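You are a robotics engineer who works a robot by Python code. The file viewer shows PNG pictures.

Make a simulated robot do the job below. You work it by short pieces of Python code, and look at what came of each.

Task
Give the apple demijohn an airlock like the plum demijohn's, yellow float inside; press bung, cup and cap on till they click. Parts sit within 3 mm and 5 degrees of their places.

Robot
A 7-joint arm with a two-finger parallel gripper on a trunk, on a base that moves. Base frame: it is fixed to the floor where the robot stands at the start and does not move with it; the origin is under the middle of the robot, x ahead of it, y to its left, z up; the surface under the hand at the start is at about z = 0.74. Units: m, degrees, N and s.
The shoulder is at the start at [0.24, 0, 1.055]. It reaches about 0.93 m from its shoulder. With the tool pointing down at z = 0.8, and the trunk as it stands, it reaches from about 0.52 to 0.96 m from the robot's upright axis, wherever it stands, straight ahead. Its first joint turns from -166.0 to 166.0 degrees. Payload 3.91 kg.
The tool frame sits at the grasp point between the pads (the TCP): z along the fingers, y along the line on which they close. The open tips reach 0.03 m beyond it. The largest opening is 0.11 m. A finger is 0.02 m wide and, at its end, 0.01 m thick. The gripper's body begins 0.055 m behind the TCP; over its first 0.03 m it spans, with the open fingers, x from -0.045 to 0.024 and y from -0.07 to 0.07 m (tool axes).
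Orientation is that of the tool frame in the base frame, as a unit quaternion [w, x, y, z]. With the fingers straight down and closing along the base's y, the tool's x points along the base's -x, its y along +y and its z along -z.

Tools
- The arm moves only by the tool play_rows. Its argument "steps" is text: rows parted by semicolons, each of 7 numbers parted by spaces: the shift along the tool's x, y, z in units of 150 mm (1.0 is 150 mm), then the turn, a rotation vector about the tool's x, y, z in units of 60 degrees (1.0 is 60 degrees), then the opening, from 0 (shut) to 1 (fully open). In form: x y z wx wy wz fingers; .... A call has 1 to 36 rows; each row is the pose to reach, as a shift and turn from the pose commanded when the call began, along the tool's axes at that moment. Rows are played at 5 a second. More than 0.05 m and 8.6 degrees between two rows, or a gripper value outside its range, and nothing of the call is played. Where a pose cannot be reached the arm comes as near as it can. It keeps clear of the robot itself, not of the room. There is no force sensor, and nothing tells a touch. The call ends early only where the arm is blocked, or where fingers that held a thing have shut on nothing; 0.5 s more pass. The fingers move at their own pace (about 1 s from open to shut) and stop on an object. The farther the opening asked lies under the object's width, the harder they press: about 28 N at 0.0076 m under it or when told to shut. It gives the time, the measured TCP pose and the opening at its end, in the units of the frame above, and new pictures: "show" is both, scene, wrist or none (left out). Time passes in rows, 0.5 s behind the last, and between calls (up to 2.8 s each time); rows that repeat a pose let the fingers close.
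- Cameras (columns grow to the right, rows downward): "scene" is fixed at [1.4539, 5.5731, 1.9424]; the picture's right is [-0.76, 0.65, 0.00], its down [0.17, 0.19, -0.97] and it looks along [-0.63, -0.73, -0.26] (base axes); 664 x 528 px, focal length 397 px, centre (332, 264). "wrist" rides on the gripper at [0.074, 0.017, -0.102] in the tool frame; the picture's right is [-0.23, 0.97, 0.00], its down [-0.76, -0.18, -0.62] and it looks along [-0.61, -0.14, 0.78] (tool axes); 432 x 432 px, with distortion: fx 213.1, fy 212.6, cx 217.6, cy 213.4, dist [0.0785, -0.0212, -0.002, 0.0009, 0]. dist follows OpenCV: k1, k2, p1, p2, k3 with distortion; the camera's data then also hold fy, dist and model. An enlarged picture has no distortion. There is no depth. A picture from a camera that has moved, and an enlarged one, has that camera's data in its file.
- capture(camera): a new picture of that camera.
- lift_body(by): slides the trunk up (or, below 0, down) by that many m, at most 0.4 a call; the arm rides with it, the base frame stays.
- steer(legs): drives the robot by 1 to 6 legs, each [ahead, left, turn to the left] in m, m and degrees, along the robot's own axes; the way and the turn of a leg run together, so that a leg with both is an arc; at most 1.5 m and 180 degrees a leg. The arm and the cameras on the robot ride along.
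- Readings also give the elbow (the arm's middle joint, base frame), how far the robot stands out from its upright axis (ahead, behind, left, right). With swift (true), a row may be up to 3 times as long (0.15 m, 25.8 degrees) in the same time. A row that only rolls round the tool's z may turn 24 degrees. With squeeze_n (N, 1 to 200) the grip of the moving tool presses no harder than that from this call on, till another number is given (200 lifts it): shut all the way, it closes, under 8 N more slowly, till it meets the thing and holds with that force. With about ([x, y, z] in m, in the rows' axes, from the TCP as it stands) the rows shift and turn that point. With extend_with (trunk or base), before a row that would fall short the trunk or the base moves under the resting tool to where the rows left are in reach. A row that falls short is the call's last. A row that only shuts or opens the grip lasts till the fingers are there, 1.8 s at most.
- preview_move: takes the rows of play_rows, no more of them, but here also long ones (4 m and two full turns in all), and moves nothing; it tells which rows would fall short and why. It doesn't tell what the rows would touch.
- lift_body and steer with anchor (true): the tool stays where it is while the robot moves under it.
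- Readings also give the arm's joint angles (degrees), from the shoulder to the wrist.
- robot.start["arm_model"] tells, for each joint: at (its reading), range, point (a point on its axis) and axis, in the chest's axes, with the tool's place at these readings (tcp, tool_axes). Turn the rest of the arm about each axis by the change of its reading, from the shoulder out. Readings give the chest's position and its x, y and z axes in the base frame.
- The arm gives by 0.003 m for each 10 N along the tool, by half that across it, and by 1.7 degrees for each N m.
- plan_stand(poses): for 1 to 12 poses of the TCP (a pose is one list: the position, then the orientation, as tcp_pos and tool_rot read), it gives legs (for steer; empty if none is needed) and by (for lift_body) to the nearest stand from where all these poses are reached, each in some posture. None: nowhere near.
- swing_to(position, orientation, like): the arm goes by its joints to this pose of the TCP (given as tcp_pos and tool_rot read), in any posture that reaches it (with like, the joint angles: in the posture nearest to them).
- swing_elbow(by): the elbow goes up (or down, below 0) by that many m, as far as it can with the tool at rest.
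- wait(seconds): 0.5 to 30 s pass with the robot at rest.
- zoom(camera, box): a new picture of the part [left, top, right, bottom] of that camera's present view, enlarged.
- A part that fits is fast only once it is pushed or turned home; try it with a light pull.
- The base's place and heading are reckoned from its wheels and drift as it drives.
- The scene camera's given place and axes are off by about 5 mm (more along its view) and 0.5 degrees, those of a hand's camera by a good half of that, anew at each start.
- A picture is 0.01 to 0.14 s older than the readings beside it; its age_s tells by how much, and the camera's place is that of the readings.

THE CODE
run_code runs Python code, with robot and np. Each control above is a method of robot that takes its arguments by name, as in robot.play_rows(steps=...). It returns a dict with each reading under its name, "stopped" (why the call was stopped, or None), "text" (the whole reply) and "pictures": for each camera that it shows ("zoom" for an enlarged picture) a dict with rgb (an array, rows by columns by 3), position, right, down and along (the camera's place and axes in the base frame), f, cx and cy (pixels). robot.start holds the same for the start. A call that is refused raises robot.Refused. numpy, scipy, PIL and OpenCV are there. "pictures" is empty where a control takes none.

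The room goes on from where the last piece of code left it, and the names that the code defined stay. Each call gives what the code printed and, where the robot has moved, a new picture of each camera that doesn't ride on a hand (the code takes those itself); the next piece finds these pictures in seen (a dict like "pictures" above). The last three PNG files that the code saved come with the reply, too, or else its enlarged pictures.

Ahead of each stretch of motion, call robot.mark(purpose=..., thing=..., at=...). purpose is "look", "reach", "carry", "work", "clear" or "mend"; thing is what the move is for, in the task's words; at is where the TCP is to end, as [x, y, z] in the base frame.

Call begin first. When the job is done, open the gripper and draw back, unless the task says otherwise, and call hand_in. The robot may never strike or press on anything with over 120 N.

Request:
begin()

```text
The code runs in /workdir/runs/start0.
time: 0.0
tcp_pos: [0.5565, 0.0042, 1.1915]
tool_rot: [0.0, -0.001, 1.0, 0.001]
width: 0.11
joint angles: [-65.3, 113.7, 47.9, 111.3, 48.7, 115.2, 115.1]
elbow: [0.3982, 0.2809, 1.2208]
trunk travel left (down, up): [-0.57, 0.112]
robot x, y, heading: [0.0014, 0.0006, 0.1]
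stands out: [0.604, 0.34, 0.346, 0.34]
chest position: [0.1402, 0.001, 1.0559]
chest axes: [[1.0, 0.0, 0.0], [0.0, 1.0, 0.0], [0.0, 0.0, 1.0]]
at 0 s; pictures: scene
```

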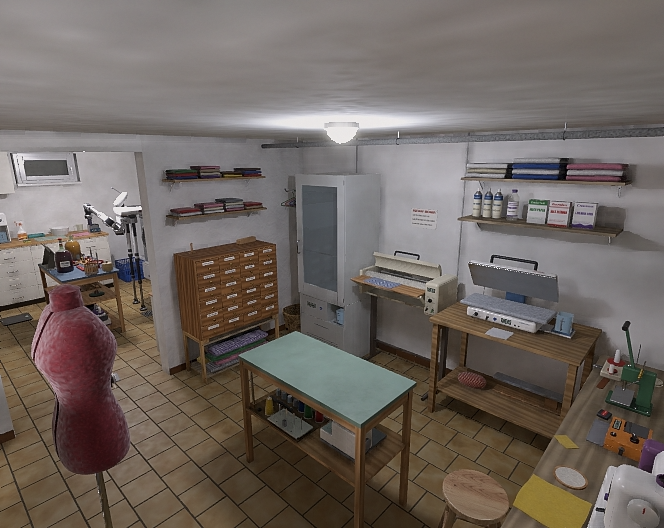

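```python
from PIL import Image
import cv2
def save(p,name,scale=1):
    im=Image.fromarray(p['rgb'].astype(np.uint8))
    if scale!=1: im=im.resize((int(im.width*scale),int(im.height*scale)),Image.LANCZOS)
    im.save(name)
print(robot.start.keys())
print(robot.start['arm_model'])
z=robot.zoom(camera='scene',box=[20,190,150,320])
save(z['pictures']['zoom'],'z1.png')
w=robot.capture(camera='wrist')
print(w['text'])
w0=w['pictures']['wrist']
print({k:v for k,v in w0.items() if k!='rgb'})
save(w0,'w0.png',2)
z=robot.zoom(camera='scene',box=[40,225,115,290])
save(z['pictures']['zoom'],'z2.png')
print({k:v for k,v in z['pictures']['zoom'].items() if k!='rgb'}, z['pictures']['zoom']['rgb'].shape)
```

```text
dict_keys(['stopped', 'text', 'time', 'tcp_pos', 'tool_rot', 'width', 'joint angles', 'elbow', 'trunk travel left (down, up)', 'robot x, y, heading', 'stands out', 'chest position', 'chest axes', 'pictures', 'arm_model'])
{'at': [-65.33, 113.69, 47.89, 111.34, 48.67, 115.16, 115.12], 'range': [[-164.0, 164.0], [-66.0, 124.0], [-147.0, 147.0], [2.0, 147.0], [-164.0, 164.0], [-115.0, 115.0], [-172.0, 172.0]], 'point': [[0.1, 0.0, 0.1], [0.1, 0.0, 0.0], [0.1413, 0.0899, 0.0434], [0.2574, 0.28, 0.1663], [0.3214, 0.2058, 0.2365], [0.4154, 0.0052, 0.3406], [0.4155, 0.0052, 0.2706]], 'axis': [[0.0, 0.0, -1.0], [0.9087, -0.4174, 0.0], [0.3822, 0.8321, 0.4019], [0.7338, -0.009, -0.6794], [0.384, -0.8194, 0.4256], [0.9054, 0.4245, 0.0003], [0.0004, -0.0003, -1.0]], 'slides': [False, False, False, False, False, False, False], 'tcp': [0.4155, 0.0052, 0.1356], 'tool_axes': [[-1.0, 0.0, -0.0004], [0.0, 1.0, -0.0003], [0.0004, -0.0003, -1.0]]}
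taken
{'position': array([0.4829, 0.0214, 1.2917]), 'right': array([2.271e-01, 9.739e-01, 1.000e-04]), 'down': array([ 0.761 , -0.1775,  0.624 ]), 'along': array([ 0.6076, -0.1415, -0.7815]), 'f': 213.1, 'cx': 217.6, 'cy': 213.4, 'fy': 212.6, 'dist': array([ 0.0785, -0.0212, -0.002 ,  0.0009,  0.    ]), 'model': 'radial', 'age_s': 0.015}
{'position': array([1.4539, 5.5731, 1.9424]), 'right': array([-0.7562,  0.6543,  0.    ]), 'down': array([ 0.1673,  0.1933, -0.9668]), 'along': array([-0.6326, -0.7311, -0.2557]), 'f': 3228.2, 'cx': 2399.3, 'cy': 316.8, 'age_s': 0.027} (528, 664, 3)
at 0 s; pictures: z1.png, w0.png, z2.png
```

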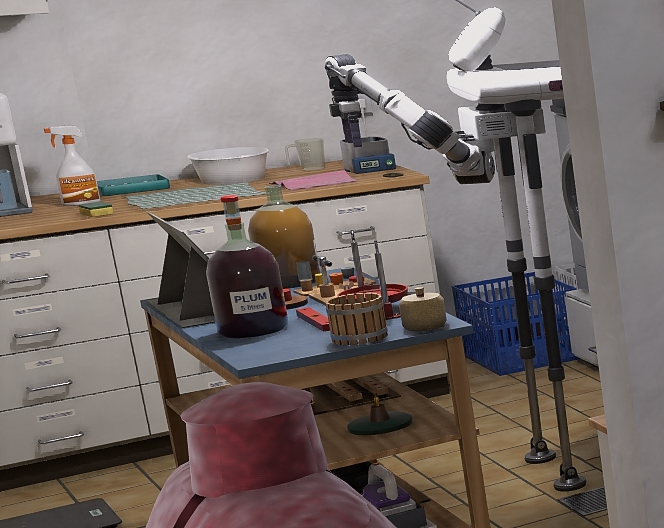

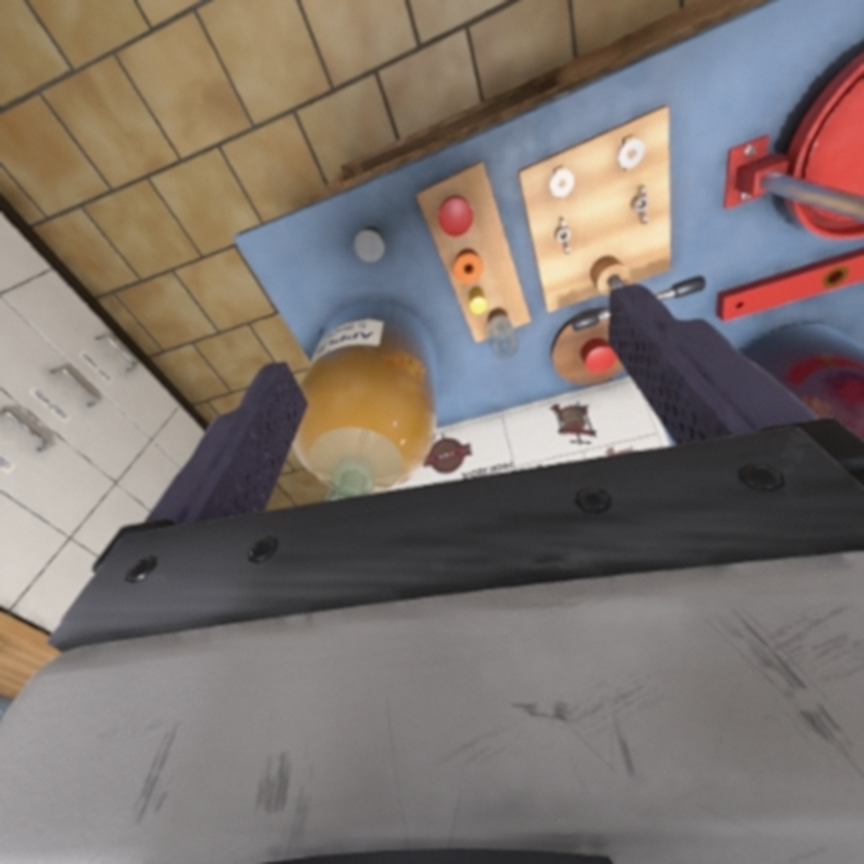

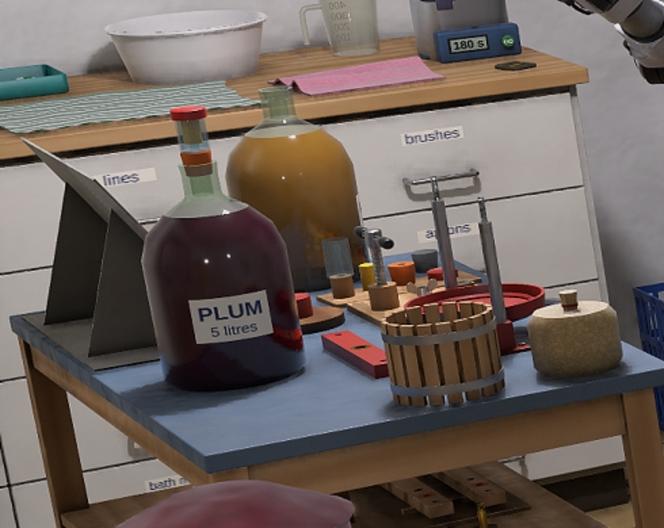

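```python
def zoom(cam,box,name=None,scale=1):
    p=robot.zoom(camera=cam,box=box)['pictures']['zoom']
    if name: save(p,name,scale)
    return p
za=zoom('wrist',[195,80,295,190],'a.png',2)
print({k:v for k,v in za.items() if k!='rgb'},za['rgb'].shape)
zb=zoom('scene',[50,232,80,256],'b.png')
zc=zoom('scene',[72,247,97,267],'c.png')
```

```text
{'position': array([0.4829, 0.0214, 1.2917]), 'right': array([2.271e-01, 9.739e-01, 1.000e-04]), 'down': array([ 0.761 , -0.1775,  0.624 ]), 'along': array([ 0.6076, -0.1415, -0.7815]), 'f': 863.8, 'cx': 106.5, 'cy': 525.8, 'age_s': 0.015} (432, 432, 3)
at 0 s; pictures: a.png, b.png, c.png
```

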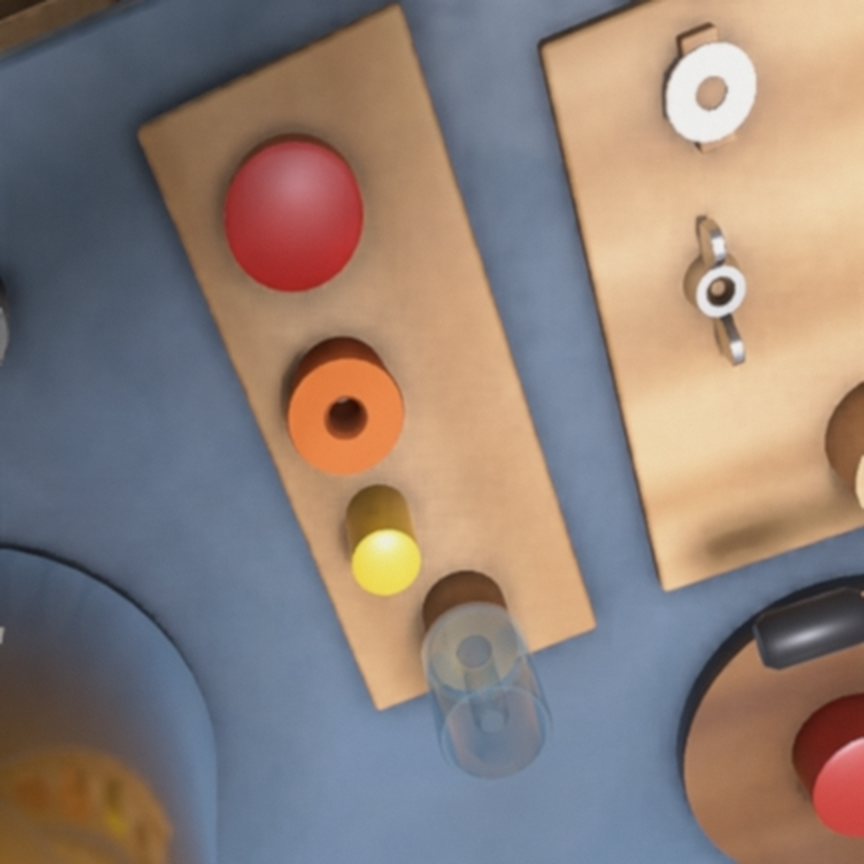

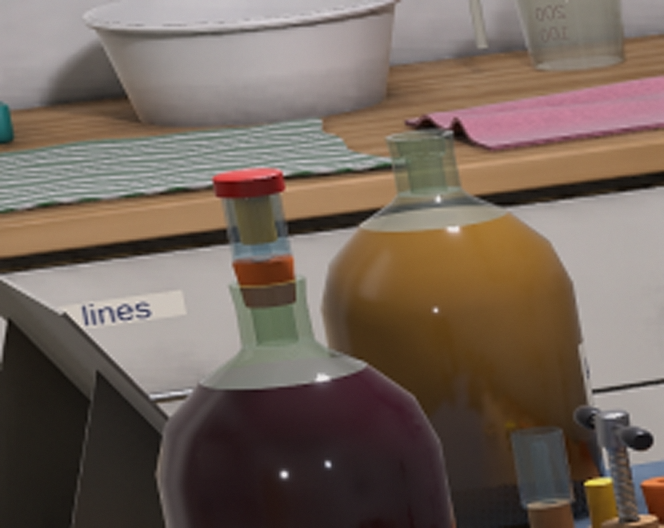

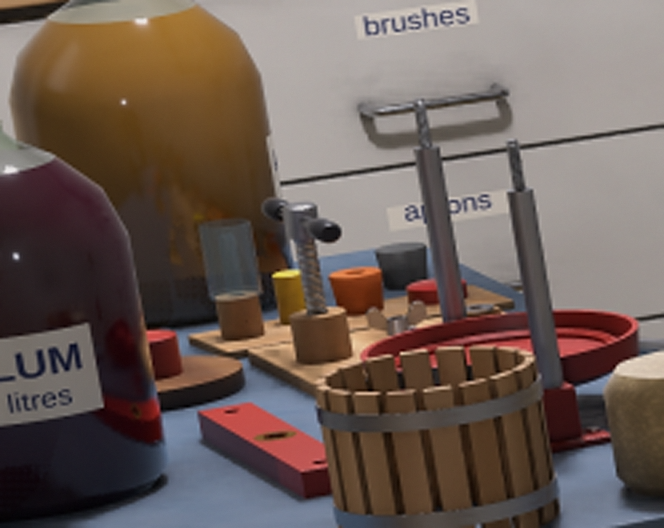

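```python
from scipy.spatial.transform import Rotation as Rot
def ray(p,u,v):
    if 'dist' in p and p.get('dist') is not None:
        K=np.array([[p['f'],0,p['cx']],[0,p.get('fy',p['f']),p['cy']],[0,0,1]])
        x,y=cv2.undistortPoints(np.array([[[u,v]]],float),K,np.array(p['dist'],float)).ravel()
    else:
        x=(u-p['cx'])/p['f']; y=(v-p['cy'])/p.get('fy',p['f'])
    d=x*np.array(p['right'])+y*np.array(p['down'])+np.array(p['along'])
    return np.array(p['position'],float),d/np.linalg.norm(d)
def onz(p,u,v,z):
    o,d=ray(p,u,v); return o+d*(z-o[2])/d[2]
def proj(p,X):
    X=np.atleast_2d(X)-np.array(p['position'])
    c=np.stack([X@np.array(p['right']),X@np.array(p['down']),X@np.array(p['along'])],1)
    if 'dist' in p and p.get('dist') is not None:
        K=np.array([[p['f'],0,p['cx']],[0,p.get('fy',p['f']),p['cy']],[0,0,1]])
        return cv2.projectPoints(c,np.zeros(3),np.zeros(3),K,np.array(p['dist'],float))[0].reshape(-1,2)
    return np.stack([p['cx']+p['f']*c[:,0]/c[:,2],p['cy']+p.get('fy',p['f'])*c[:,1]/c[:,2]],1)
def tri(rays):
    A=np.zeros((3,3));b=np.zeros(3)
    for o,d in rays:
        M=np.eye(3)-np.outer(d,d);A+=M;b+=M@o
    X=np.linalg.solve(A,b)
    return X,[np.linalg.norm(np.cross(X-o,d)) for o,d in rays]
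np.set_printoptions(precision=4,suppress=True)
for n,a,c in [('cap',(294,215),(430,284)),('bung',(345,415),(356,272)),('float',(386,562),(288,272)),('cup',(494,732),(225,222))]:
    print(n,tri([ray(za,a[0]/2,a[1]/2),ray(zc,*c)]))
print('neck',tri([ray(w0,352/2,490/2),ray(zb,421,134)]))
print(zb['f'],zc['f'])
zd=zoom('wrist',[140,185,220,265],'d.png',2)
ze=zoom('wrist',[225,140,270,185],'e.png',2)
zf=zoom('wrist',[190,160,340,260],'f.png',2)
```

```text
cap (array([0.5984, 0.018 , 0.7575]), [np.float64(0.007513253096727942), np.float64(0.007513253096727896)])
bung (array([0.6483, 0.0225, 0.7771]), [np.float64(0.009582306987743995), np.float64(0.009582306987744043)])
float (array([0.6922, 0.0266, 0.7856]), [np.float64(0.00907595960975439), np.float64(0.009075959609754602)])
cup (array([0.7295, 0.0483, 0.8351]), [np.float64(0.008784114956089039), np.float64(0.008784114956089467)])
neck (array([ 0.7405, -0.1143,  1.0336]), [np.float64(0.003188402600022183), np.float64(0.0031884026000222206)])
6358.5 6358.5
at 0 s; pictures: d.png, e.png, f.png
```

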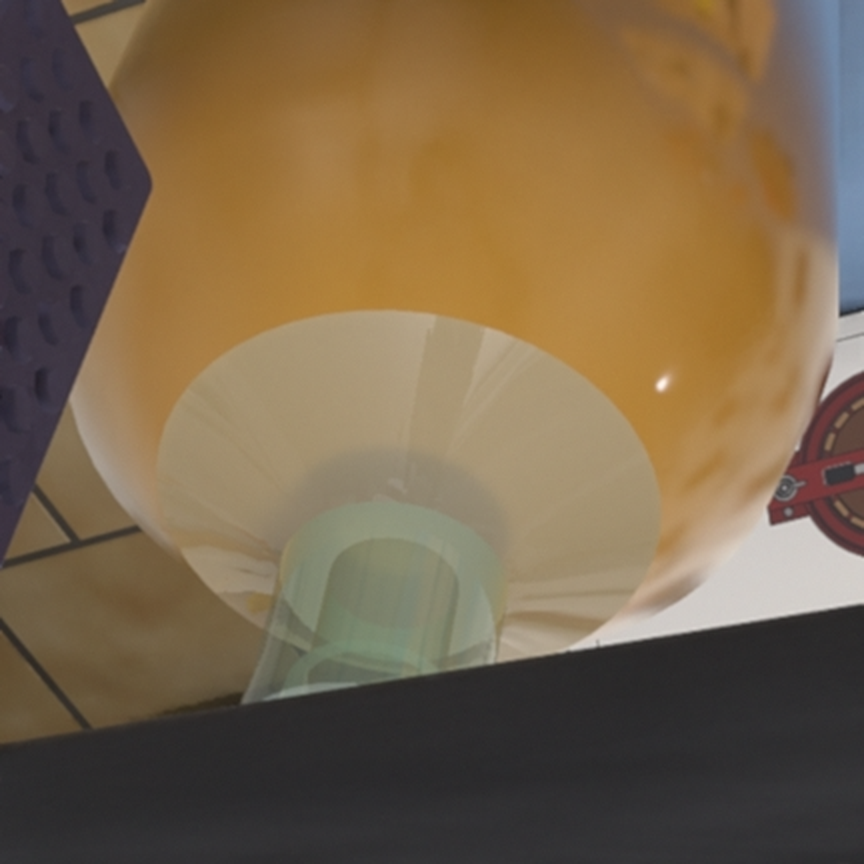

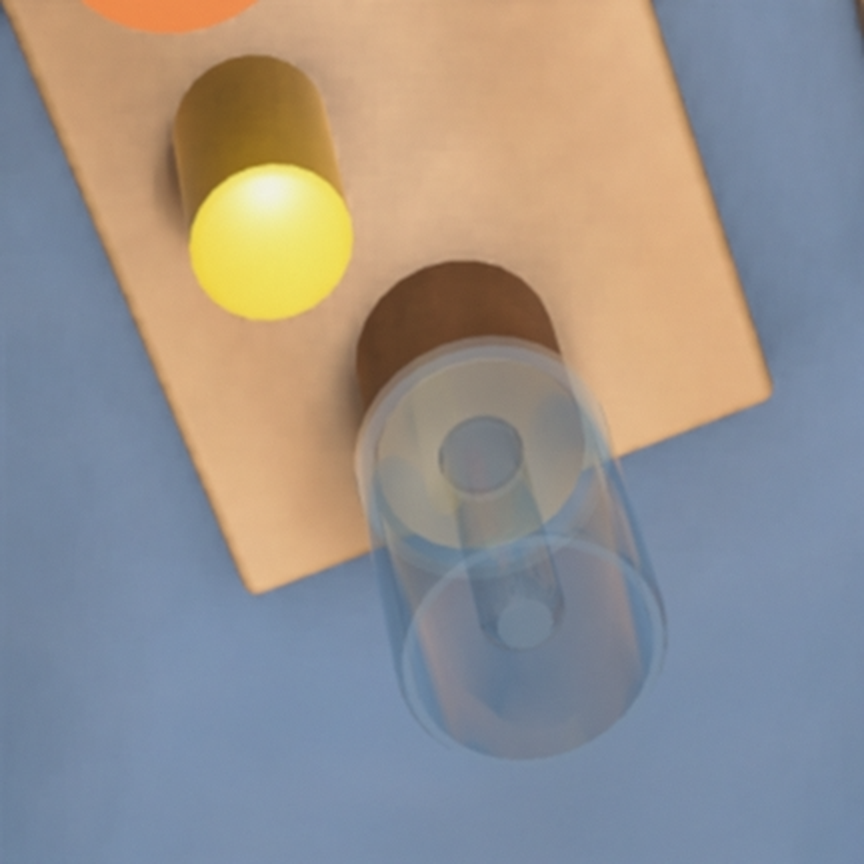

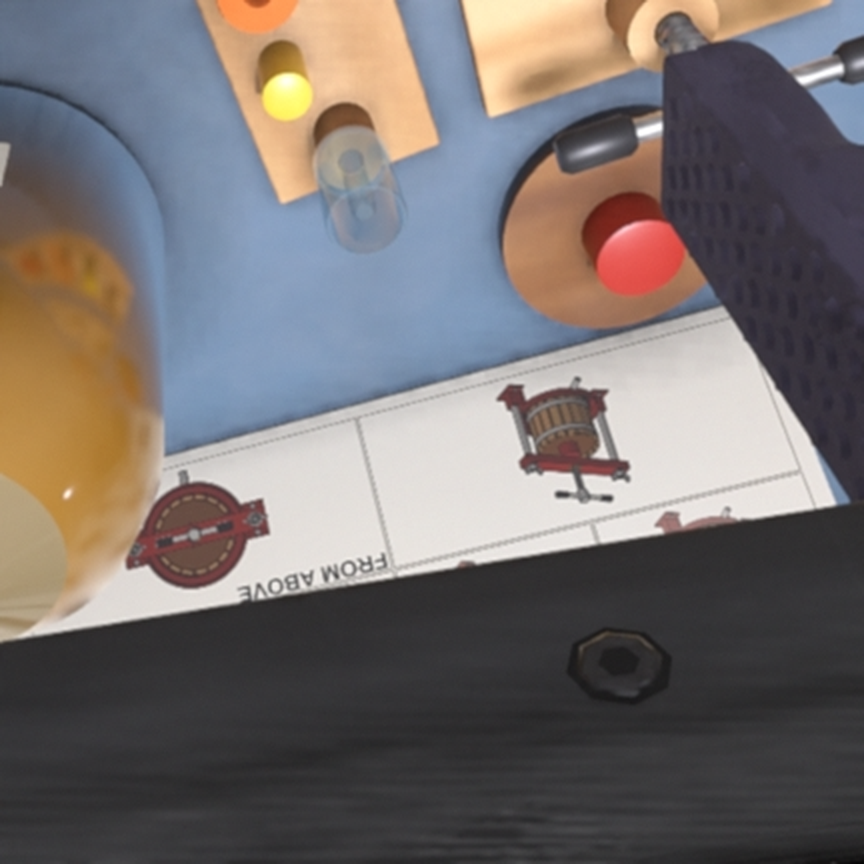

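```python
s1=zoom('scene',[54,238,68,249],'a.png')
s2=zoom('scene',[78,254,92,265],'b.png')
s3=zoom('scene',[76,200,116,232],'c.png')
for s in (s1,s2,s3): print(s['f'],s['cx'],s['cy'])
T=np.array(robot.start['tcp_pos'])
print(proj(s3,[T,T+[0,0.06,-0.03],T+[0,-0.06,-0.03]]))
```

```text
6358.5 4668.0 592.0
6358.5 4284.0 336.0
6358.5 4108.0 1032.0
[[205.4502 373.0897]
 [228.051  421.9577]
 [195.5178 402.7118]]
at 0 s; pictures: a.png, b.png, c.png
```

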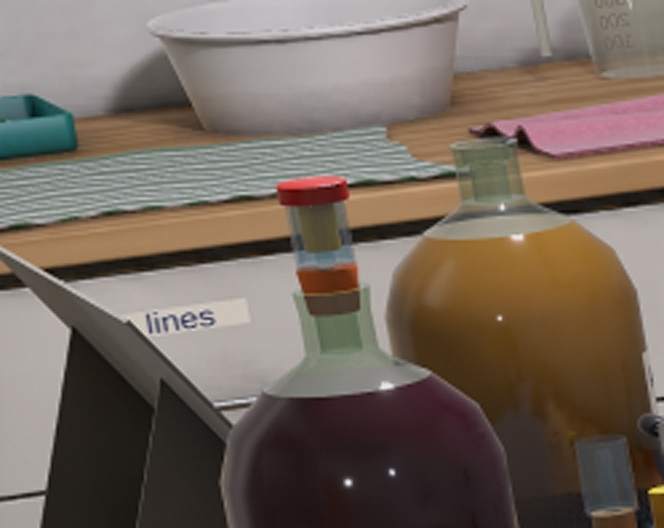

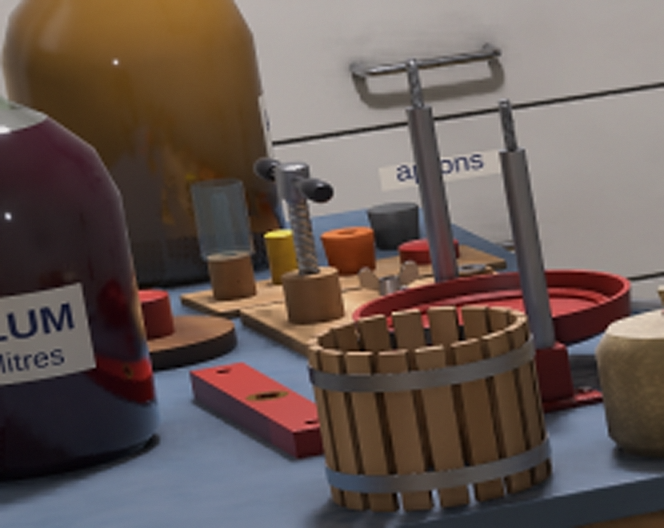

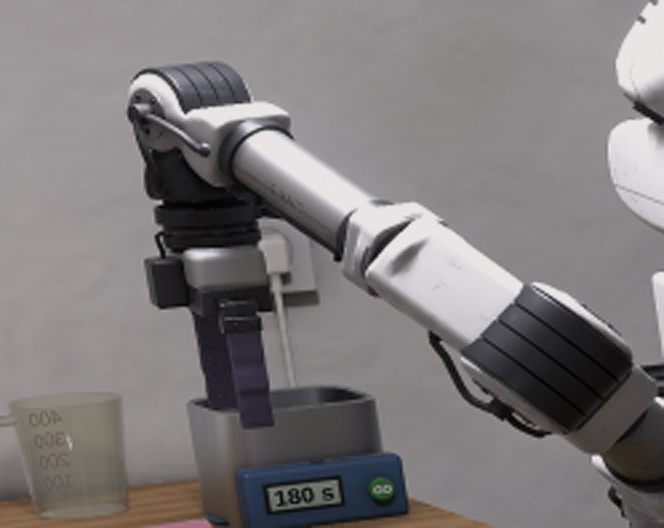

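```python
def fix(s):
    s=dict(s); k=s['f']/6358.5; s['cx']+=29.3*k; s['cy']+=4.7*k; return s
def crop(p,box,name,k):
    im=Image.fromarray(p['rgb'].astype(np.uint8)).crop(box); im=im.resize((im.width*k,im.height*k),Image.BICUBIC); im.save(name)
crop(s2,(170,160,480,320),'a.png',4)
crop(s1,(260,120,550,370),'b.png',4)
for n,a,c in [('cap',(294,215),(428,244)),('bung',(345,415),(347,232)),('float',(386,562),(279,232)),('cup',(494,732),(216,182))]:
    print(n,tri([ray(za,a[0]/2,a[1]/2),ray(fix(s2),*c)]))
for a in [(139,132),(399,4),(596,627),(378,710)]:
    X=onz(za,a[0]/2,a[1]/2,0.746); print(X,proj(fix(s2),X))
```

```text
cap (array([0.6054, 0.0165, 0.7613]), [np.float64(0.00029050578628408877), np.float64(0.0002905057862840561)])
bung (array([0.6577, 0.0205, 0.7799]), [np.float64(0.00040933132567934534), np.float64(0.0004093313256793814)])
float (array([0.7018, 0.0246, 0.7877]), [np.float64(0.0007591150218220832), np.float64(0.0007591150218222093)])
cup (array([0.7395, 0.0465, 0.8364]), [np.float64(0.000764119595732144), np.float64(0.0007641195957319673)])
[ 0.5774 -0.0221  0.746 ] [[462.9277 248.8587]]
[0.5632 0.0548 0.746 ] [[505.0127 264.1604]]
[0.7578 0.0903 0.746 ] [[219.8512 314.4822]]
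[0.7717 0.0133 0.746 ] [[179.7685 298.1132]]
at 0 s; pictures: a.png, b.png
```

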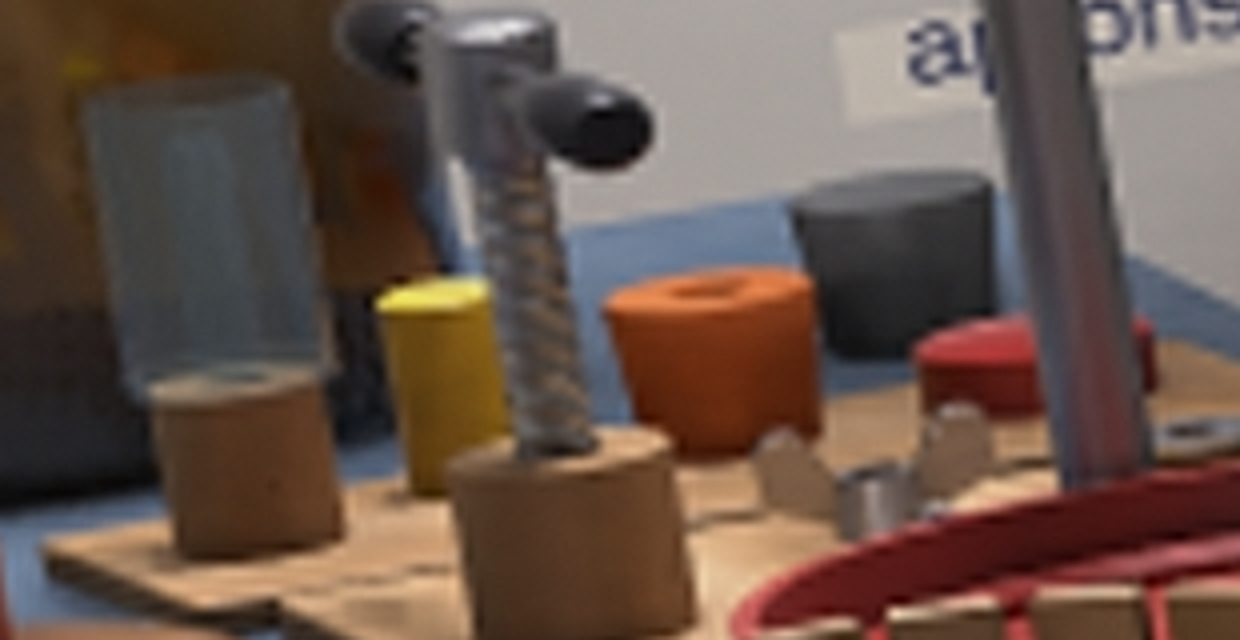

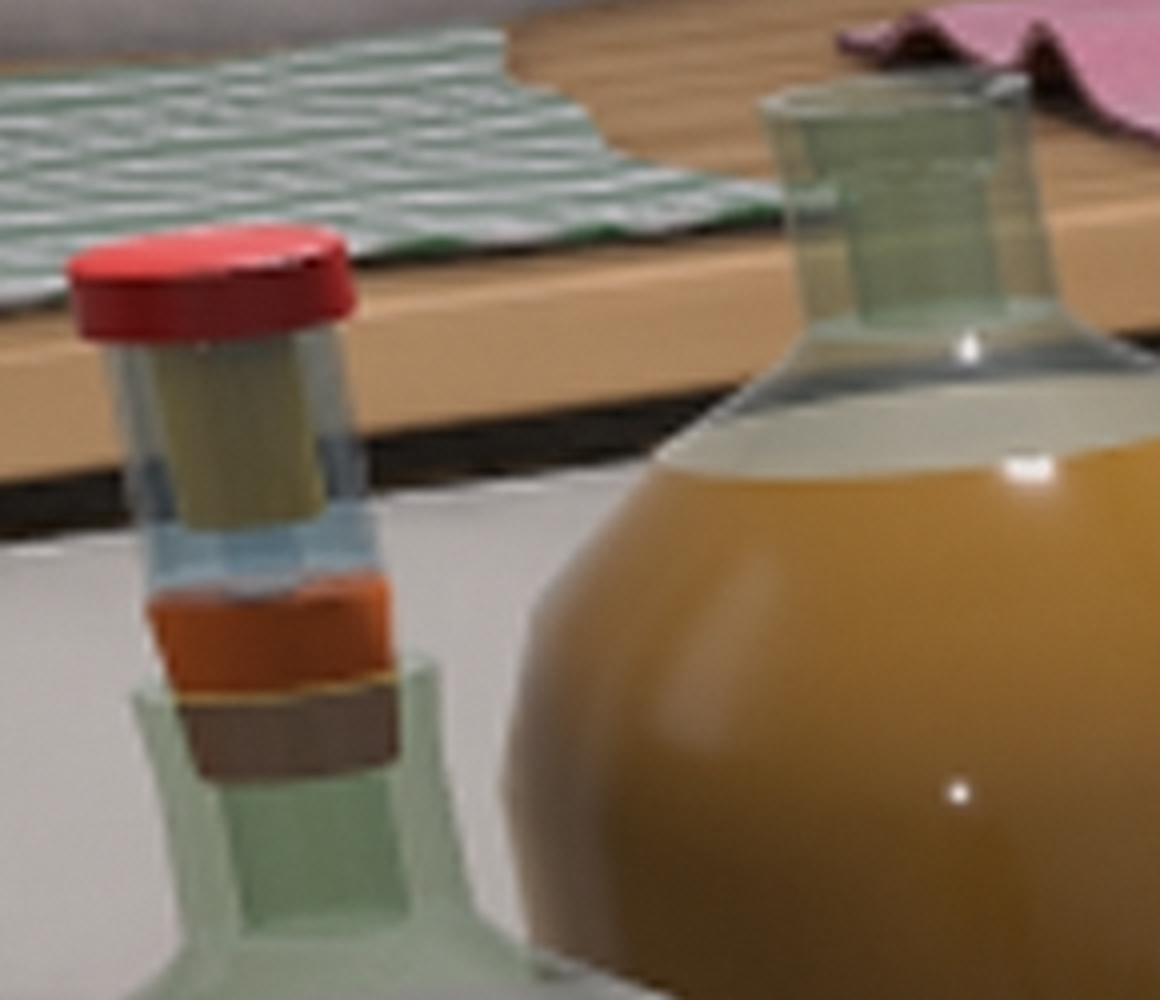

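```python
def ony(p,u,v,y):
    o,d=ray(p,u,v); return o+d*(y-o[1])/d[1]
S1,S2=fix(s1),fix(s2)
z2=fix(z['pictures']['zoom'])
print('plum base front',onz(z2,235,391,0.74))
def c1(u,v,y): return ony(S1,260+u/4,120+v/4,y)
def c2(u,v,y): return ony(S2,170+u/4,160+v/4,y)
yp=0.46
for n,l,r in [('cap top',(67,268),(347,238)),('cap bot',(78,328),(357,300)),('float bot',(183,520),(325,508)),('bung top',(148,603),(387,578)),('neck top',(134,692),(438,660)),('bung bot',(198,772),(400,752))]:
    a,b=c1(*l,yp),c1(*r,yp); print(n,(a+b)/2,np.linalg.norm(a-b))
for n,l,r in [('apple neck top',(760,106),(1030,80)),('step',(830,185),(1000,168)),('neck bot',(805,335),(1060,305))]:
    a,b=c1(*l,-0.125),c1(*r,-0.125); print(n,(a+b)/2,np.linalg.norm(a-b))
for n,l,r,y in [('cup top',(84,103),(290,82),.0465),('cup bot',(125,392),(332,372),.0465),('post bot',(176,550),(343,536),.0465),('bung top',(605,302),(815,280),.02),('float top',(377,302),(500,290),.025),('float bot',(408,490),(530,480),.025),('cap top',(914,353),(1155,328),.0165),('cap bot',(921,405),(1160,380),.0165)]:
    a,b=c2(*l,y),c2(*r,y); print(n,(a+b)/2,np.linalg.norm(a-b))
print('neck bottom',tri([ray(zd,392/2,578/2),ray(S1,260+932/4,120+320/4)]))
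print('liquid',tri([ray(zd,408/2,480/2),ray(S1,499,229)]))
print('T handle far end',tri([ray(zf,560/2,157/2),ray(S2,262,165)]))
print('post1',onz(w0,765/2,182/2,0.785), ony(S2,412,62,0.28))
print('grey',tri([ray(w0,369/2,247/2),ray(S2,393,207)]))
print('card bottom',onz(zf,165/2,457/2,.745),onz(zf,725/2,307/2,.745), ony(z2,25,140,0.28))
```

```text
plum base front [0.9403 0.5048 0.74  ]
cap top [0.9322 0.46   1.1173] 0.03951156083729338
cap bot [0.9322 0.46   1.1068] 0.039348474721318874
float bot [0.9322 0.46   1.0725] 0.020021921133630903
bung top [0.9322 0.46   1.0593] 0.033829091557415356
neck top [0.9317 0.46   1.0445] 0.043078813703561224
bung bot [0.9321 0.46   1.0297] 0.028619911310376455
apple neck top [ 0.7604 -0.125   1.0394] 0.04361506277625553
step [ 0.7595 -0.125   1.0232] 0.02750798065414632
neck bot [ 0.7606 -0.125   0.9955] 0.04143456236063846
cup top [0.7398 0.0465 0.8359] 0.03309423547272719
cup bot [0.7409 0.0465 0.78  ] 0.03333266497833802
post bot [0.7404 0.0465 0.7486] 0.026913120120821837
bung top [0.6577 0.02   0.7793] 0.03472301035809915
float top [0.7024 0.025  0.7865] 0.02006195857067489
float bot [0.7025 0.025  0.7495] 0.019911859429938013
cap top [0.6054 0.0165 0.7604] 0.0404541421059456
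cap bot [0.6058 0.0165 0.7501] 0.04014187227624336
neck bottom (array([ 0.7595, -0.1263,  0.9942]), [np.float64(0.0014906551653784826), np.float64(0.001490655165378722)])
liquid (array([ 0.7581, -0.1263,  0.9709]), [np.float64(0.002507053694182249), np.float64(0.0025070536941818166)])
T handle far end (array([0.7179, 0.1192, 0.859 ]), [np.float64(0.0011768240042390773), np.float64(0.001176824004239032)])
post1 [0.6455 0.3239 0.785 ] [0.6376 0.28   0.9528]
grey (array([ 0.6101, -0.0865,  0.7726]), [np.float64(0.0006691179903488598), np.float64(0.0006691179903486958)])
card bottom [ 0.9126 -0.0767  0.745 ] [0.8816 0.2245 0.745 ] [1.0989 0.28   1.0702]
at 0 s; pictures: none, as the robot has not moved
```

```python
def Rq(q): return Rot.from_quat([q[1],q[2],q[3],q[0]]).as_matrix()
def Ryaw(a): return Rot.from_euler('z',a,degrees=True).as_matrix()@np.diag([-1.,1,-1])
def quat(R):
    q=Rot.from_matrix(R).as_quat(); return [q[3],q[0],q[1],q[2]]
print({k:v for k,v in w.items() if k not in('pictures',)})
R0=Rq(robot.start['tool_rot']); print(robot.start['tool_rot'],robot.start['tcp_pos'])
print(R0.T@(w0['position']-T), R0.T@np.stack([w0['right'],w0['down'],w0['along']],1))
def overlay(p,pts,name,k=2,col=(0,255,0)):
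    im=cv2.resize(p['rgb'].astype(np.uint8),None,fx=k,fy=k,interpolation=cv2.INTER_CUBIC)
    for u,v in proj(p,pts):
        if abs(u)<5000 and abs(v)<5000: cv2.circle(im,(int(round(u*k)),int(round(v*k))),1,col,-1)
    Image.fromarray(im).save(name)
fL=zoom('wrist',[95,165,167,237]); fR=zoom('wrist',[290,130,362,202])
pts=np.array([T+R0@np.array([x,y,0.03]) for x in(-.01,.01) for y in (-.065,-.055,.055,.065)])
overlay(fL,pts,'a.png'); overlay(fR,pts,'b.png')
poses=[[0.658,0.02,0.797]+quat(Ryaw(-30)),[0.76,-0.126,1.06]+quat(Ryaw(-50)),[0.76,-0.126,1.20]+quat(Ryaw(-50)),[0.74,0.046,0.83]+quat(Ryaw(-65)),[0.605,0.016,0.78]+quat(Ryaw(-50)),[0.70,0.02,1.2]+quat(Ryaw(-60))]
print(robot.plan_stand(poses=poses)['text'])
```

```text
{'stopped': None, 'text': 'taken', 'taken': ''}
[0.0, -0.001, 1.0, 0.001] [0.5565, 0.0042, 1.1915]
[ 0.0736  0.0175 -0.1002] [[-0.229  -0.7606 -0.6073]
 [ 0.9734 -0.1778 -0.1443]
 [ 0.0018 -0.6244  0.7812]]
legs: [[0.075, 0.0, 0.0]]
by: 0.0
at 0 s; pictures: scene, a.png, b.png
```

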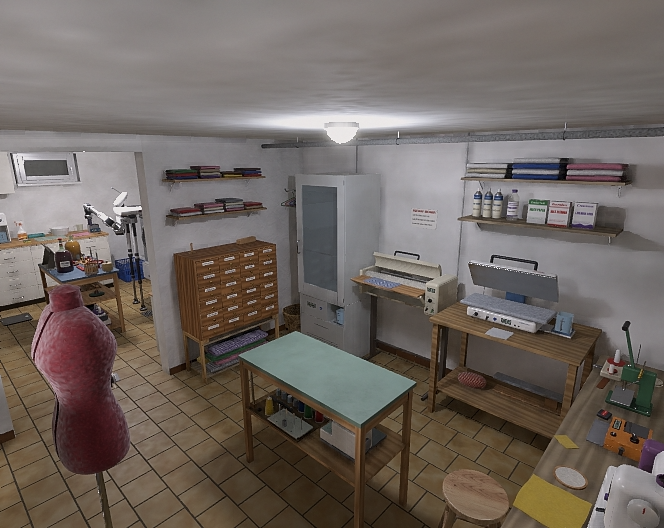

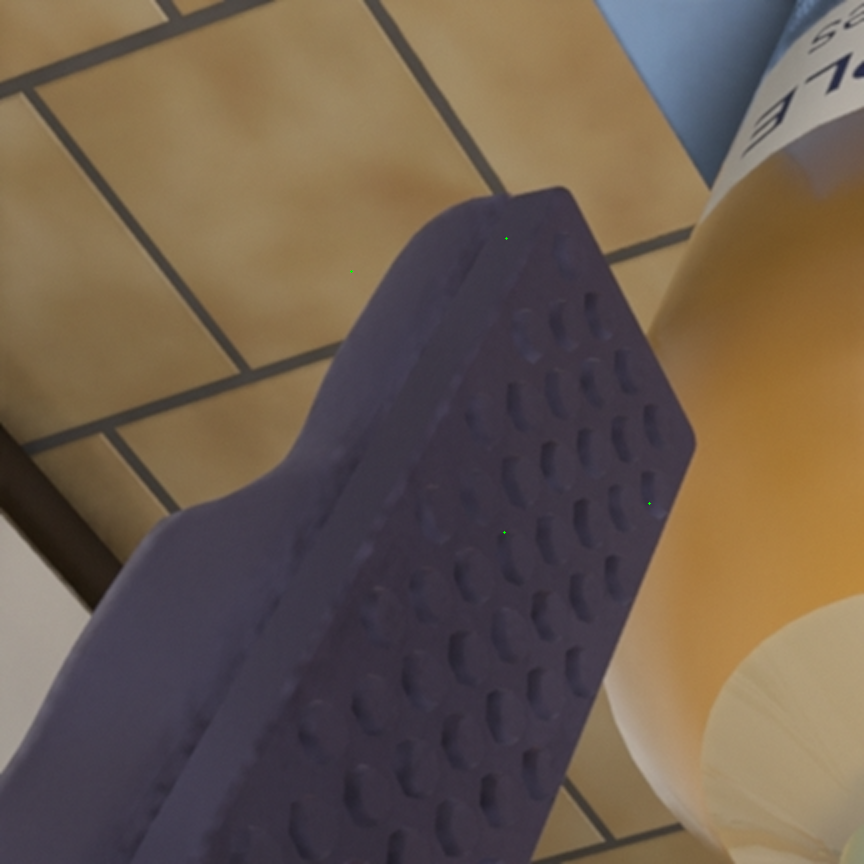

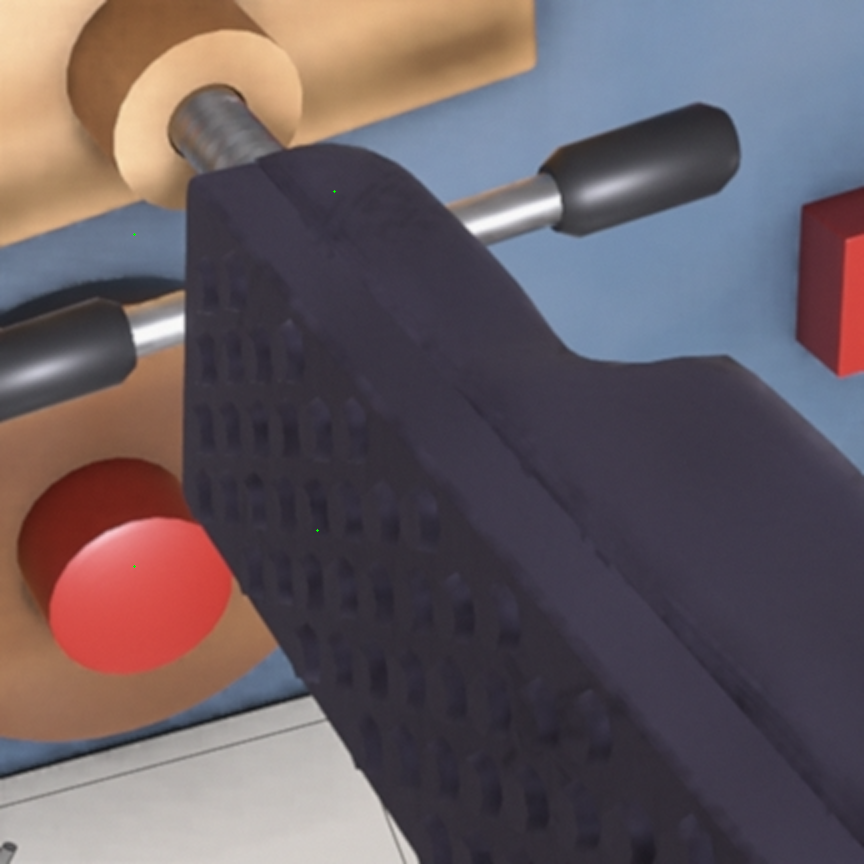

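```python
from scipy.optimize import least_squares
obs=[(fL,567,184,+1,-1),(fL,699,443,-1,-1),(fR,188,176,+1,+1),(fR,183,497,-1,+1)]
def res(x):
    r=[]
    for p,u,v,sx,sy in obs:
        q=dict(p); q['position']=p['position']+R0@x[:3]
        r+=list(proj(q,T+R0@np.array([sx*x[3],sy*.055,.03]))[0]-[u/2,v/2])
    return r
s=least_squares(res,[0,0,0,.01]); print(s.x,s.fun)
cmd={'p':T.copy(),'R':Ryaw(0.1)}
def rows_for(poses,base=None):
    b=base or cmd; out=[]
    for p,R,g in poses:
        d=b['R'].T@(np.array(p)-b['p'])/0.15
        rv=Rot.from_matrix(b['R'].T@R).as_rotvec(degrees=True)/60
        out.append(' '.join('%.5f'%x for x in [*d,*rv,min(1,max(0,g/0.11))]))
    return '; '.join(out)
way=[([0.658,0.02,0.87],-30),([0.658,0.02,0.797],-30),([0.658,0.02,1.05],-40),([0.76,-0.126,1.11],-60),([0.76,-0.126,1.06],-60),([0.76,-0.126,1.11],-60),([0.74,0.046,1.1],-65),([0.74,0.046,0.83],-65),([0.74,0.046,1.12],-65),([0.76,-0.126,1.17],-60),([0.76,-0.126,1.19],-60),([0.605,0.016,1.1],-60),([0.605,0.016,0.78],-60)]
r=robot.preview_move(steps=rows_for([(p,Ryaw(a),.05) for p,a in way])); print(r['text'])
```

```text
[-0.0016 -0.0036 -0.0029  0.0096] [-0.1995  0.0583  0.0948 -0.6614  0.0134  0.0354  0.0926  0.4956]
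would fall short: row 4, 5, 6, 7, 8, 9, 10, 11, 12, 13 (row 4: joint 6, 7 at its end (1 is at the shoulder); short by 0.059 m and 7.0 degrees; another posture of the arm reaches the last pose; with extend_with the robot looks for a place from which the rows are in reach)
at 0 s; pictures: scene
```

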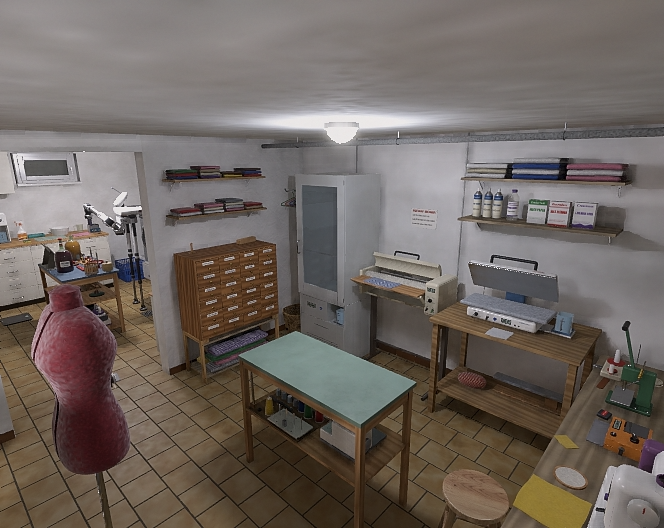

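```python
AM=robot.start['arm_model']; q0=np.array(AM['at']); lim=np.array(AM['range'])
PT=np.array(AM['point']); AX=np.array(AM['axis']); AX/=np.linalg.norm(AX,axis=1)[:,None]
chest0=np.array(robot.start['chest position'])
def fk(q,chest=chest0):
    R=np.eye(3);t=np.zeros(3);pts=[]
    for i in range(7):
        pts.append(R@PT[i]+t+chest)
        Ri=Rot.from_rotvec(AX[i]*np.radians(q[i]-q0[i])).as_matrix()
        t=t+R@(PT[i]-Ri@PT[i]);R=R@Ri
    return R@np.array(AM['tcp'])+t+chest,R@np.array(AM['tool_axes']).T,np.array(pts)
from scipy.optimize import minimize
def margin(p,R,chest,qs=q0):
    def con(x):
        a,b,_=fk(x[:7],chest); return np.r_[(a-p)*100,Rot.from_matrix(b@R.T).as_rotvec()*30]
    s=minimize(lambda x:-x[7],np.r_[qs,0],constraints=[{'type':'eq','fun':con},{'type':'ineq','fun':lambda x:np.r_[x[:7]-lim[:,0]-x[7],lim[:,1]-x[:7]-x[7]]}],method='SLSQP',options={'maxiter':150})
    return s.x[7],s.x[:7],fk(s.x[:7],chest)[2][3],np.abs(con(s.x)).max()
for dz in (0,0.1):
  for p,a in [([0.76,-0.126,1.19],0),([0.76,-0.126,1.19],-30),([0.76,-0.126,1.19],-50),([0.76,-0.126,1.06],-30),([0.74,0.046,0.83],-60),([0.74,0.046,1.1],-45),([0.605,0.016,0.78],-30),([0.70,0.025,0.80],-60)]:
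    m,q,e,c=margin(np.array(p),Ryaw(a),chest0+[0,0,dz]); print(dz,p,a,round(m,1),q.round(0),e.round(3),round(c,4))
```

```text
0 [0.76, -0.126, 1.19] 0 3.2 [-27. 121.  77.  69.  64. 112. 129.] [0.528 0.109 1.247] 0.0
0 [0.76, -0.126, 1.19] -30 3.2 [-27. 121.  77.  69.  64. 112. 159.] [0.528 0.109 1.247] 0.0
0 [0.76, -0.126, 1.19] -50 -4.1 [-24. 113.  66.  69.  74. 119. 176.] [0.55  0.104 1.212] 0.0
0 [0.76, -0.126, 1.06] -30 14.0 [-32. 110.  80.  86.  70. 101. 153.] [0.543 0.152 1.185] 0.0
0 [0.74, 0.046, 0.83] -60 -21.4 [-57.  91.  94. 103.  90.  86. 193.] [0.467 0.282 1.059] 0.0
0 [0.74, 0.046, 1.1] -45 -6.7 [-47.  96.  58.  90.  83. 122. 179.] [0.505 0.241 1.112] 0.0
0 [0.605, 0.016, 0.78] -30 17.7 [-69.  73.  94. 129. 106.  97. 150.] [0.396 0.309 0.949] 0.0
0 [0.7, 0.025, 0.8] -60 -14.7 [-58.  94. 100. 112.  90.  79. 187.] [0.461 0.287 1.075] 0.0
0.1 [0.76, -0.126, 1.19] 0 11.7 [-32. 112.  78.  83.  69. 103. 124.] [0.54  0.144 1.299] 0.0
0.1 [0.76, -0.126, 1.19] -30 11.7 [-32. 112.  78.  83.  69. 103. 154.] [0.54  0.144 1.299] 0.0
0.1 [0.76, -0.126, 1.19] -50 1.3 [-28. 102.  67.  83.  80. 114. 171.] [0.563 0.138 1.245] 0.0
0.1 [0.76, -0.126, 1.06] -30 21.6 [-34. 102.  86.  93.  77.  93. 150.] [0.551 0.168 1.236] 0.0
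0.1 [0.74, 0.046, 0.83] -60 -21.0 [-53.  94. 111. 100.  90.  69. 193.] [0.485 0.267 1.166] 0.0
0.1 [0.74, 0.046, 1.1] -45 -5.9 [-51.  86.  64.  98.  90. 116. 178.] [0.494 0.259 1.148] 0.0
0.1 [0.605, 0.016, 0.78] -30 -121.9 [-286.   29.  269.  123.  213.  118.  244.] [ 0.321 -0.155  0.84 ] 0.0
0.1 [0.7, 0.025, 0.8] -60 -61.3 [-207.  -20.  208.  107.  169.  125.  233.] [0.385 0.055 0.829] 0.0
at 0 s; pictures: none, as the robot has not moved
```

```python
way=[([0.658,0.02,0.87],-30),([0.658,0.02,0.797],-30),([0.658,0.02,1.05],-30),([0.76,-0.126,1.11],-30),([0.76,-0.126,1.06],-30),([0.76,-0.126,1.11],-30),([0.74,0.046,1.1],-20),([0.74,0.046,0.83],-20),([0.74,0.046,1.12],-20),([0.76,-0.126,1.17],-30),([0.76,-0.126,1.19],-30),([0.605,0.016,1.1],-30),([0.605,0.016,0.78],-30)]
r=robot.preview_move(steps=rows_for([(p,Ryaw(a),.05) for p,a in way])); print(r['text'])
qs=np.array([-58,94,100,112,90,79,150.])
for dz in (0.1,):
  for p,a in [([0.74,0.046,0.83],-20),([0.74,0.0,1.15],-25),([0.605,0.016,0.78],-30),([0.70,0.025,0.80],-35),([0.658,0.02,0.797],-30)]:
    m,q,e,c=margin(np.array(p),Ryaw(a),chest0+[0,0,dz],qs); print(dz,p,a,round(m,1),q.round(0),e.round(3),round(c,4))
crop(s3,(110,180,320,440),'a.png',4)
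```

```text
every row is in reach
0.1 [0.74, 0.046, 0.83] -20 18.9 [-53.  94. 111. 100.  90.  69. 153.] [0.485 0.267 1.166] 0.0
0.1 [0.74, 0.0, 1.15] -25 15.0 [-51. 109.  78.  95.  70. 100. 157.] [0.481 0.241 1.28 ] 0.0
0.1 [0.605, 0.016, 0.78] -30 23.5 [-63.  86. 117. 123. 109.  70. 145.] [0.433 0.305 1.118] 0.0
0.1 [0.7, 0.025, 0.8] -35 11.9 [-50.  99. 120. 107.  90.  58. 160.] [0.495 0.255 1.194] 0.0
0.1 [0.658, 0.02, 0.797] -30 23.2 [-52. 101. 122. 115.  94.  56. 149.] [0.484 0.264 1.205] 0.0
at 0 s; pictures: scene, a.png
```

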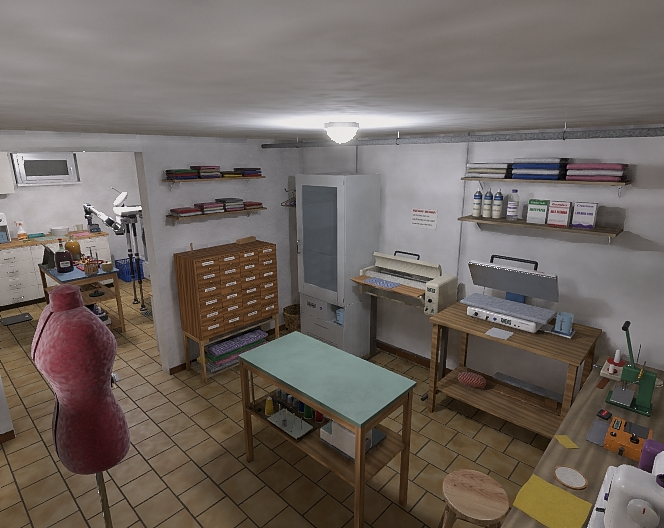

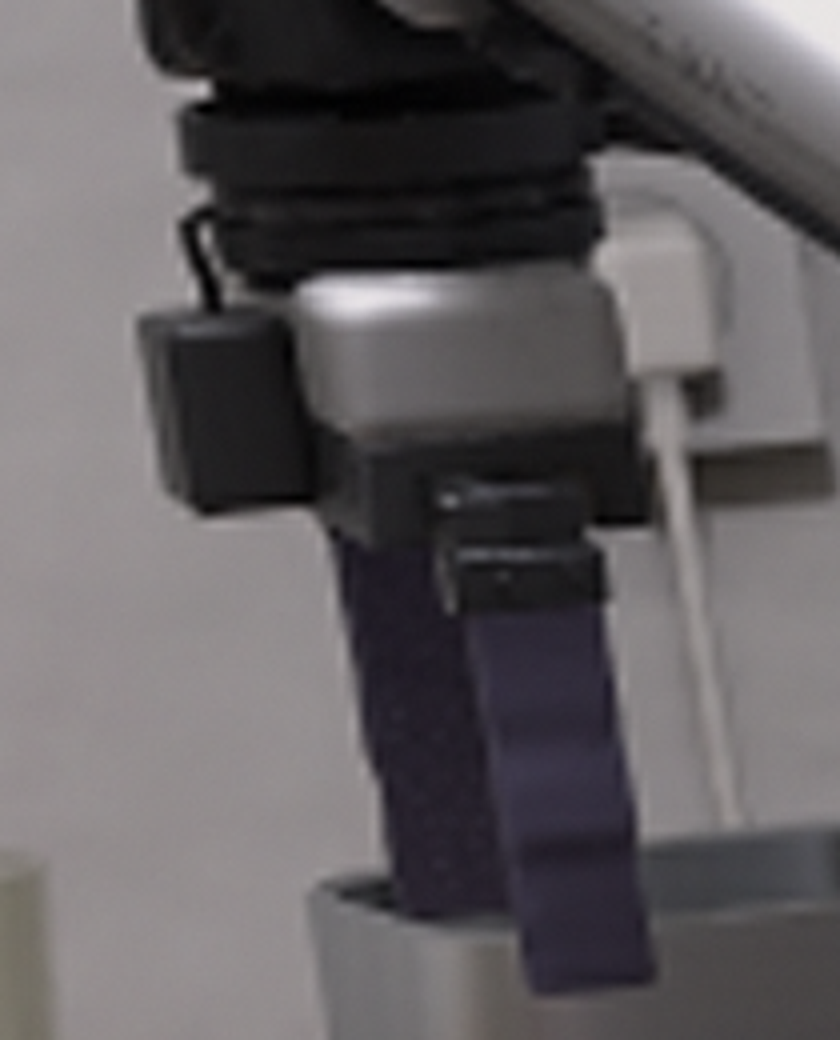

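```python
def look_at(X,size=72,full=None):
    full=full or robot.capture(camera='wrist')['pictures']['wrist']
    u,v=proj(full,np.array(X))[0]; h=size/2
    u=min(max(u,h),432-h); v=min(max(v,h),432-h)
    return zoom('wrist',[int(round(u-h)),int(round(v-h)),int(round(u-h))+size,int(round(v-h))+size])
feat={'cap':[0.6054,0.0165,0.761,0.020],'bung':[0.6577,0.0205,0.7795,0.017],'float':[0.702,0.0246,0.787,0.010],'cup':[0.7395,0.0465,0.836,0.0165],'grey':[0.610,-0.0865,0.7726,0.017]}
feat['wash1']=list(onz(w0,562/2,182/2,0.76))+[0.013]; feat['wash2']=list(onz(w0,632/2,153/2,0.76))+[0.013]
views=[]
def record(state,names,size=72):
    full=robot.capture(camera='wrist')['pictures']['wrist']
    v={'p':np.array(state['tcp_pos']),'R':Rq(state['tool_rot']),'cp':cmd['p'].copy(),'cR':cmd['R'].copy(),'w':state['width'],'full':full,'z':{n:look_at(feat[n][:3],size,full) for n in names}}
    views.append(v); return v
record(robot.start,list(feat))
cmd['g']=0.11
def plan(way,vmax=0.2,acc=0.35,blend=0.06,wmax=30):
    # way: list of (pos,R,opening); corners are rounded, speed ramps up and down
    W=[(cmd['p'],cmd['R'],cmd['g'])]+[(np.array(p,float),R,g) for p,R,g in way]
    Y=np.array([np.r_[p,Rot.from_matrix(cmd['R'].T@R).as_rotvec(degrees=True)*vmax/wmax,g*0.01] for p,R,g in W])
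    P=[Y[0]]
    for i in range(1,len(Y)-1):
        a,b,c=Y[i-1],Y[i],Y[i+1]; la,lc=np.linalg.norm(b-a),np.linalg.norm(c-b)
        bl=blend[i-1] if np.ndim(blend) else blend
        A=b+(a-b)/la*min(bl,la*(.5 if i>1 else .95)); C=b+(c-b)/lc*min(bl,lc*(.5 if i<len(Y)-2 else .95))
        P+=[(1-t)**2*A+2*t*(1-t)*b+t*t*C for t in np.linspace(0,1,20)]
    P=np.array(P+[Y[-1]]); s=np.r_[0,np.cumsum(np.linalg.norm(np.diff(P,axis=0),axis=1))]; L=s[-1]
    v=min(vmax,np.sqrt(L*acc)); ta=v/acc; Tt=L/v+ta; n=max(1,int(np.ceil(Tt*5)))
    out=[]
    for t in np.arange(1,n+1)/n*Tt:
        d=0.5*acc*t*t if t<ta else (L-0.5*acc*(Tt-t)**2 if t>Tt-ta else v*(t-ta/2))
        y=np.array([np.interp(d,s,P[:,k]) for k in range(7)])
        out.append((y[:3],cmd['R']@Rot.from_rotvec(y[3:6]*wmax/vmax,degrees=True).as_matrix(),y[6]*100))
    return out
def play(poses,**kw):
    global last
    r=robot.play_rows(steps=rows_for(poses),**kw); last=r
    cmd['p'],cmd['R'],cmd['g']=np.array(poses[-1][0]),poses[-1][1],poses[-1][2]
    print('rows',len(poses),'stopped',r['stopped'],'t',r['time'],'tcp',r['tcp_pos'],'meas-cmd mm',((np.array(r['tcp_pos'])-cmd['p'])*1000).round(1),'rot err',Rot.from_matrix(Rq(r['tool_rot'])@cmd['R'].T).as_rotvec(degrees=True).round(2),'w',r['width'],'q',r['joint angles'],'elbow',r['elbow'],'chest',r['chest position'])
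    if r['stopped']: print(r['text'])
    return r
RY=Ryaw(-30)
robot.mark(purpose='reach',thing='bung',at=[0.659,0.018,0.797])
r=play(plan([([0.655,0.018,1.0],RY,0.06),([0.659,0.018,0.85],RY,0.052)],blend=0.1))
print(r['text'])
v=record(r,list(feat)); save(v['full'],'a.png',2); save(v['z']['bung'],'b.png',2)
s4=zoom('scene',[62,230,112,272],'c.png',1.5)
```

```text
rows 14 stopped None t 3.4 tcp [0.6566, 0.0197, 0.8494] meas-cmd mm [-2.4  1.7 -0.6] rot err [ 0.22 -0.06  0.09] w 0.052 q [-62.8, 90.9, 90.7, 120.6, 89.6, 89.1, 152.1] elbow [0.4361, 0.3034, 1.0622] chest [0.1403, -0.0003, 1.0537]
time: 3.4
tcp_pos: [0.6566, 0.0197, 0.8494]
tool_rot: [0.0, 0.258, 0.966, 0.002]
width: 0.052
joint angles: [-62.8, 90.9, 90.7, 120.6, 89.6, 89.1, 152.1]
elbow: [0.4361, 0.3034, 1.0622]
joints allow a turn about the tool's z of: [20.0, -320.0]
trunk travel left (down, up): [-0.57, 0.112]
robot x, y, heading: [0.0014, 0.0006, 0.1]
stands out: [0.708, 0.34, 0.37, 0.34]
chest position: [0.1403, -0.0003, 1.0537]
chest axes: [[1.0, 0.0, 0.0001], [0.0, 1.0, -0.0001], [-0.0001, 0.0001, 1.0]]
at 3 s; pictures: scene, a.png, b.png, c.png
```

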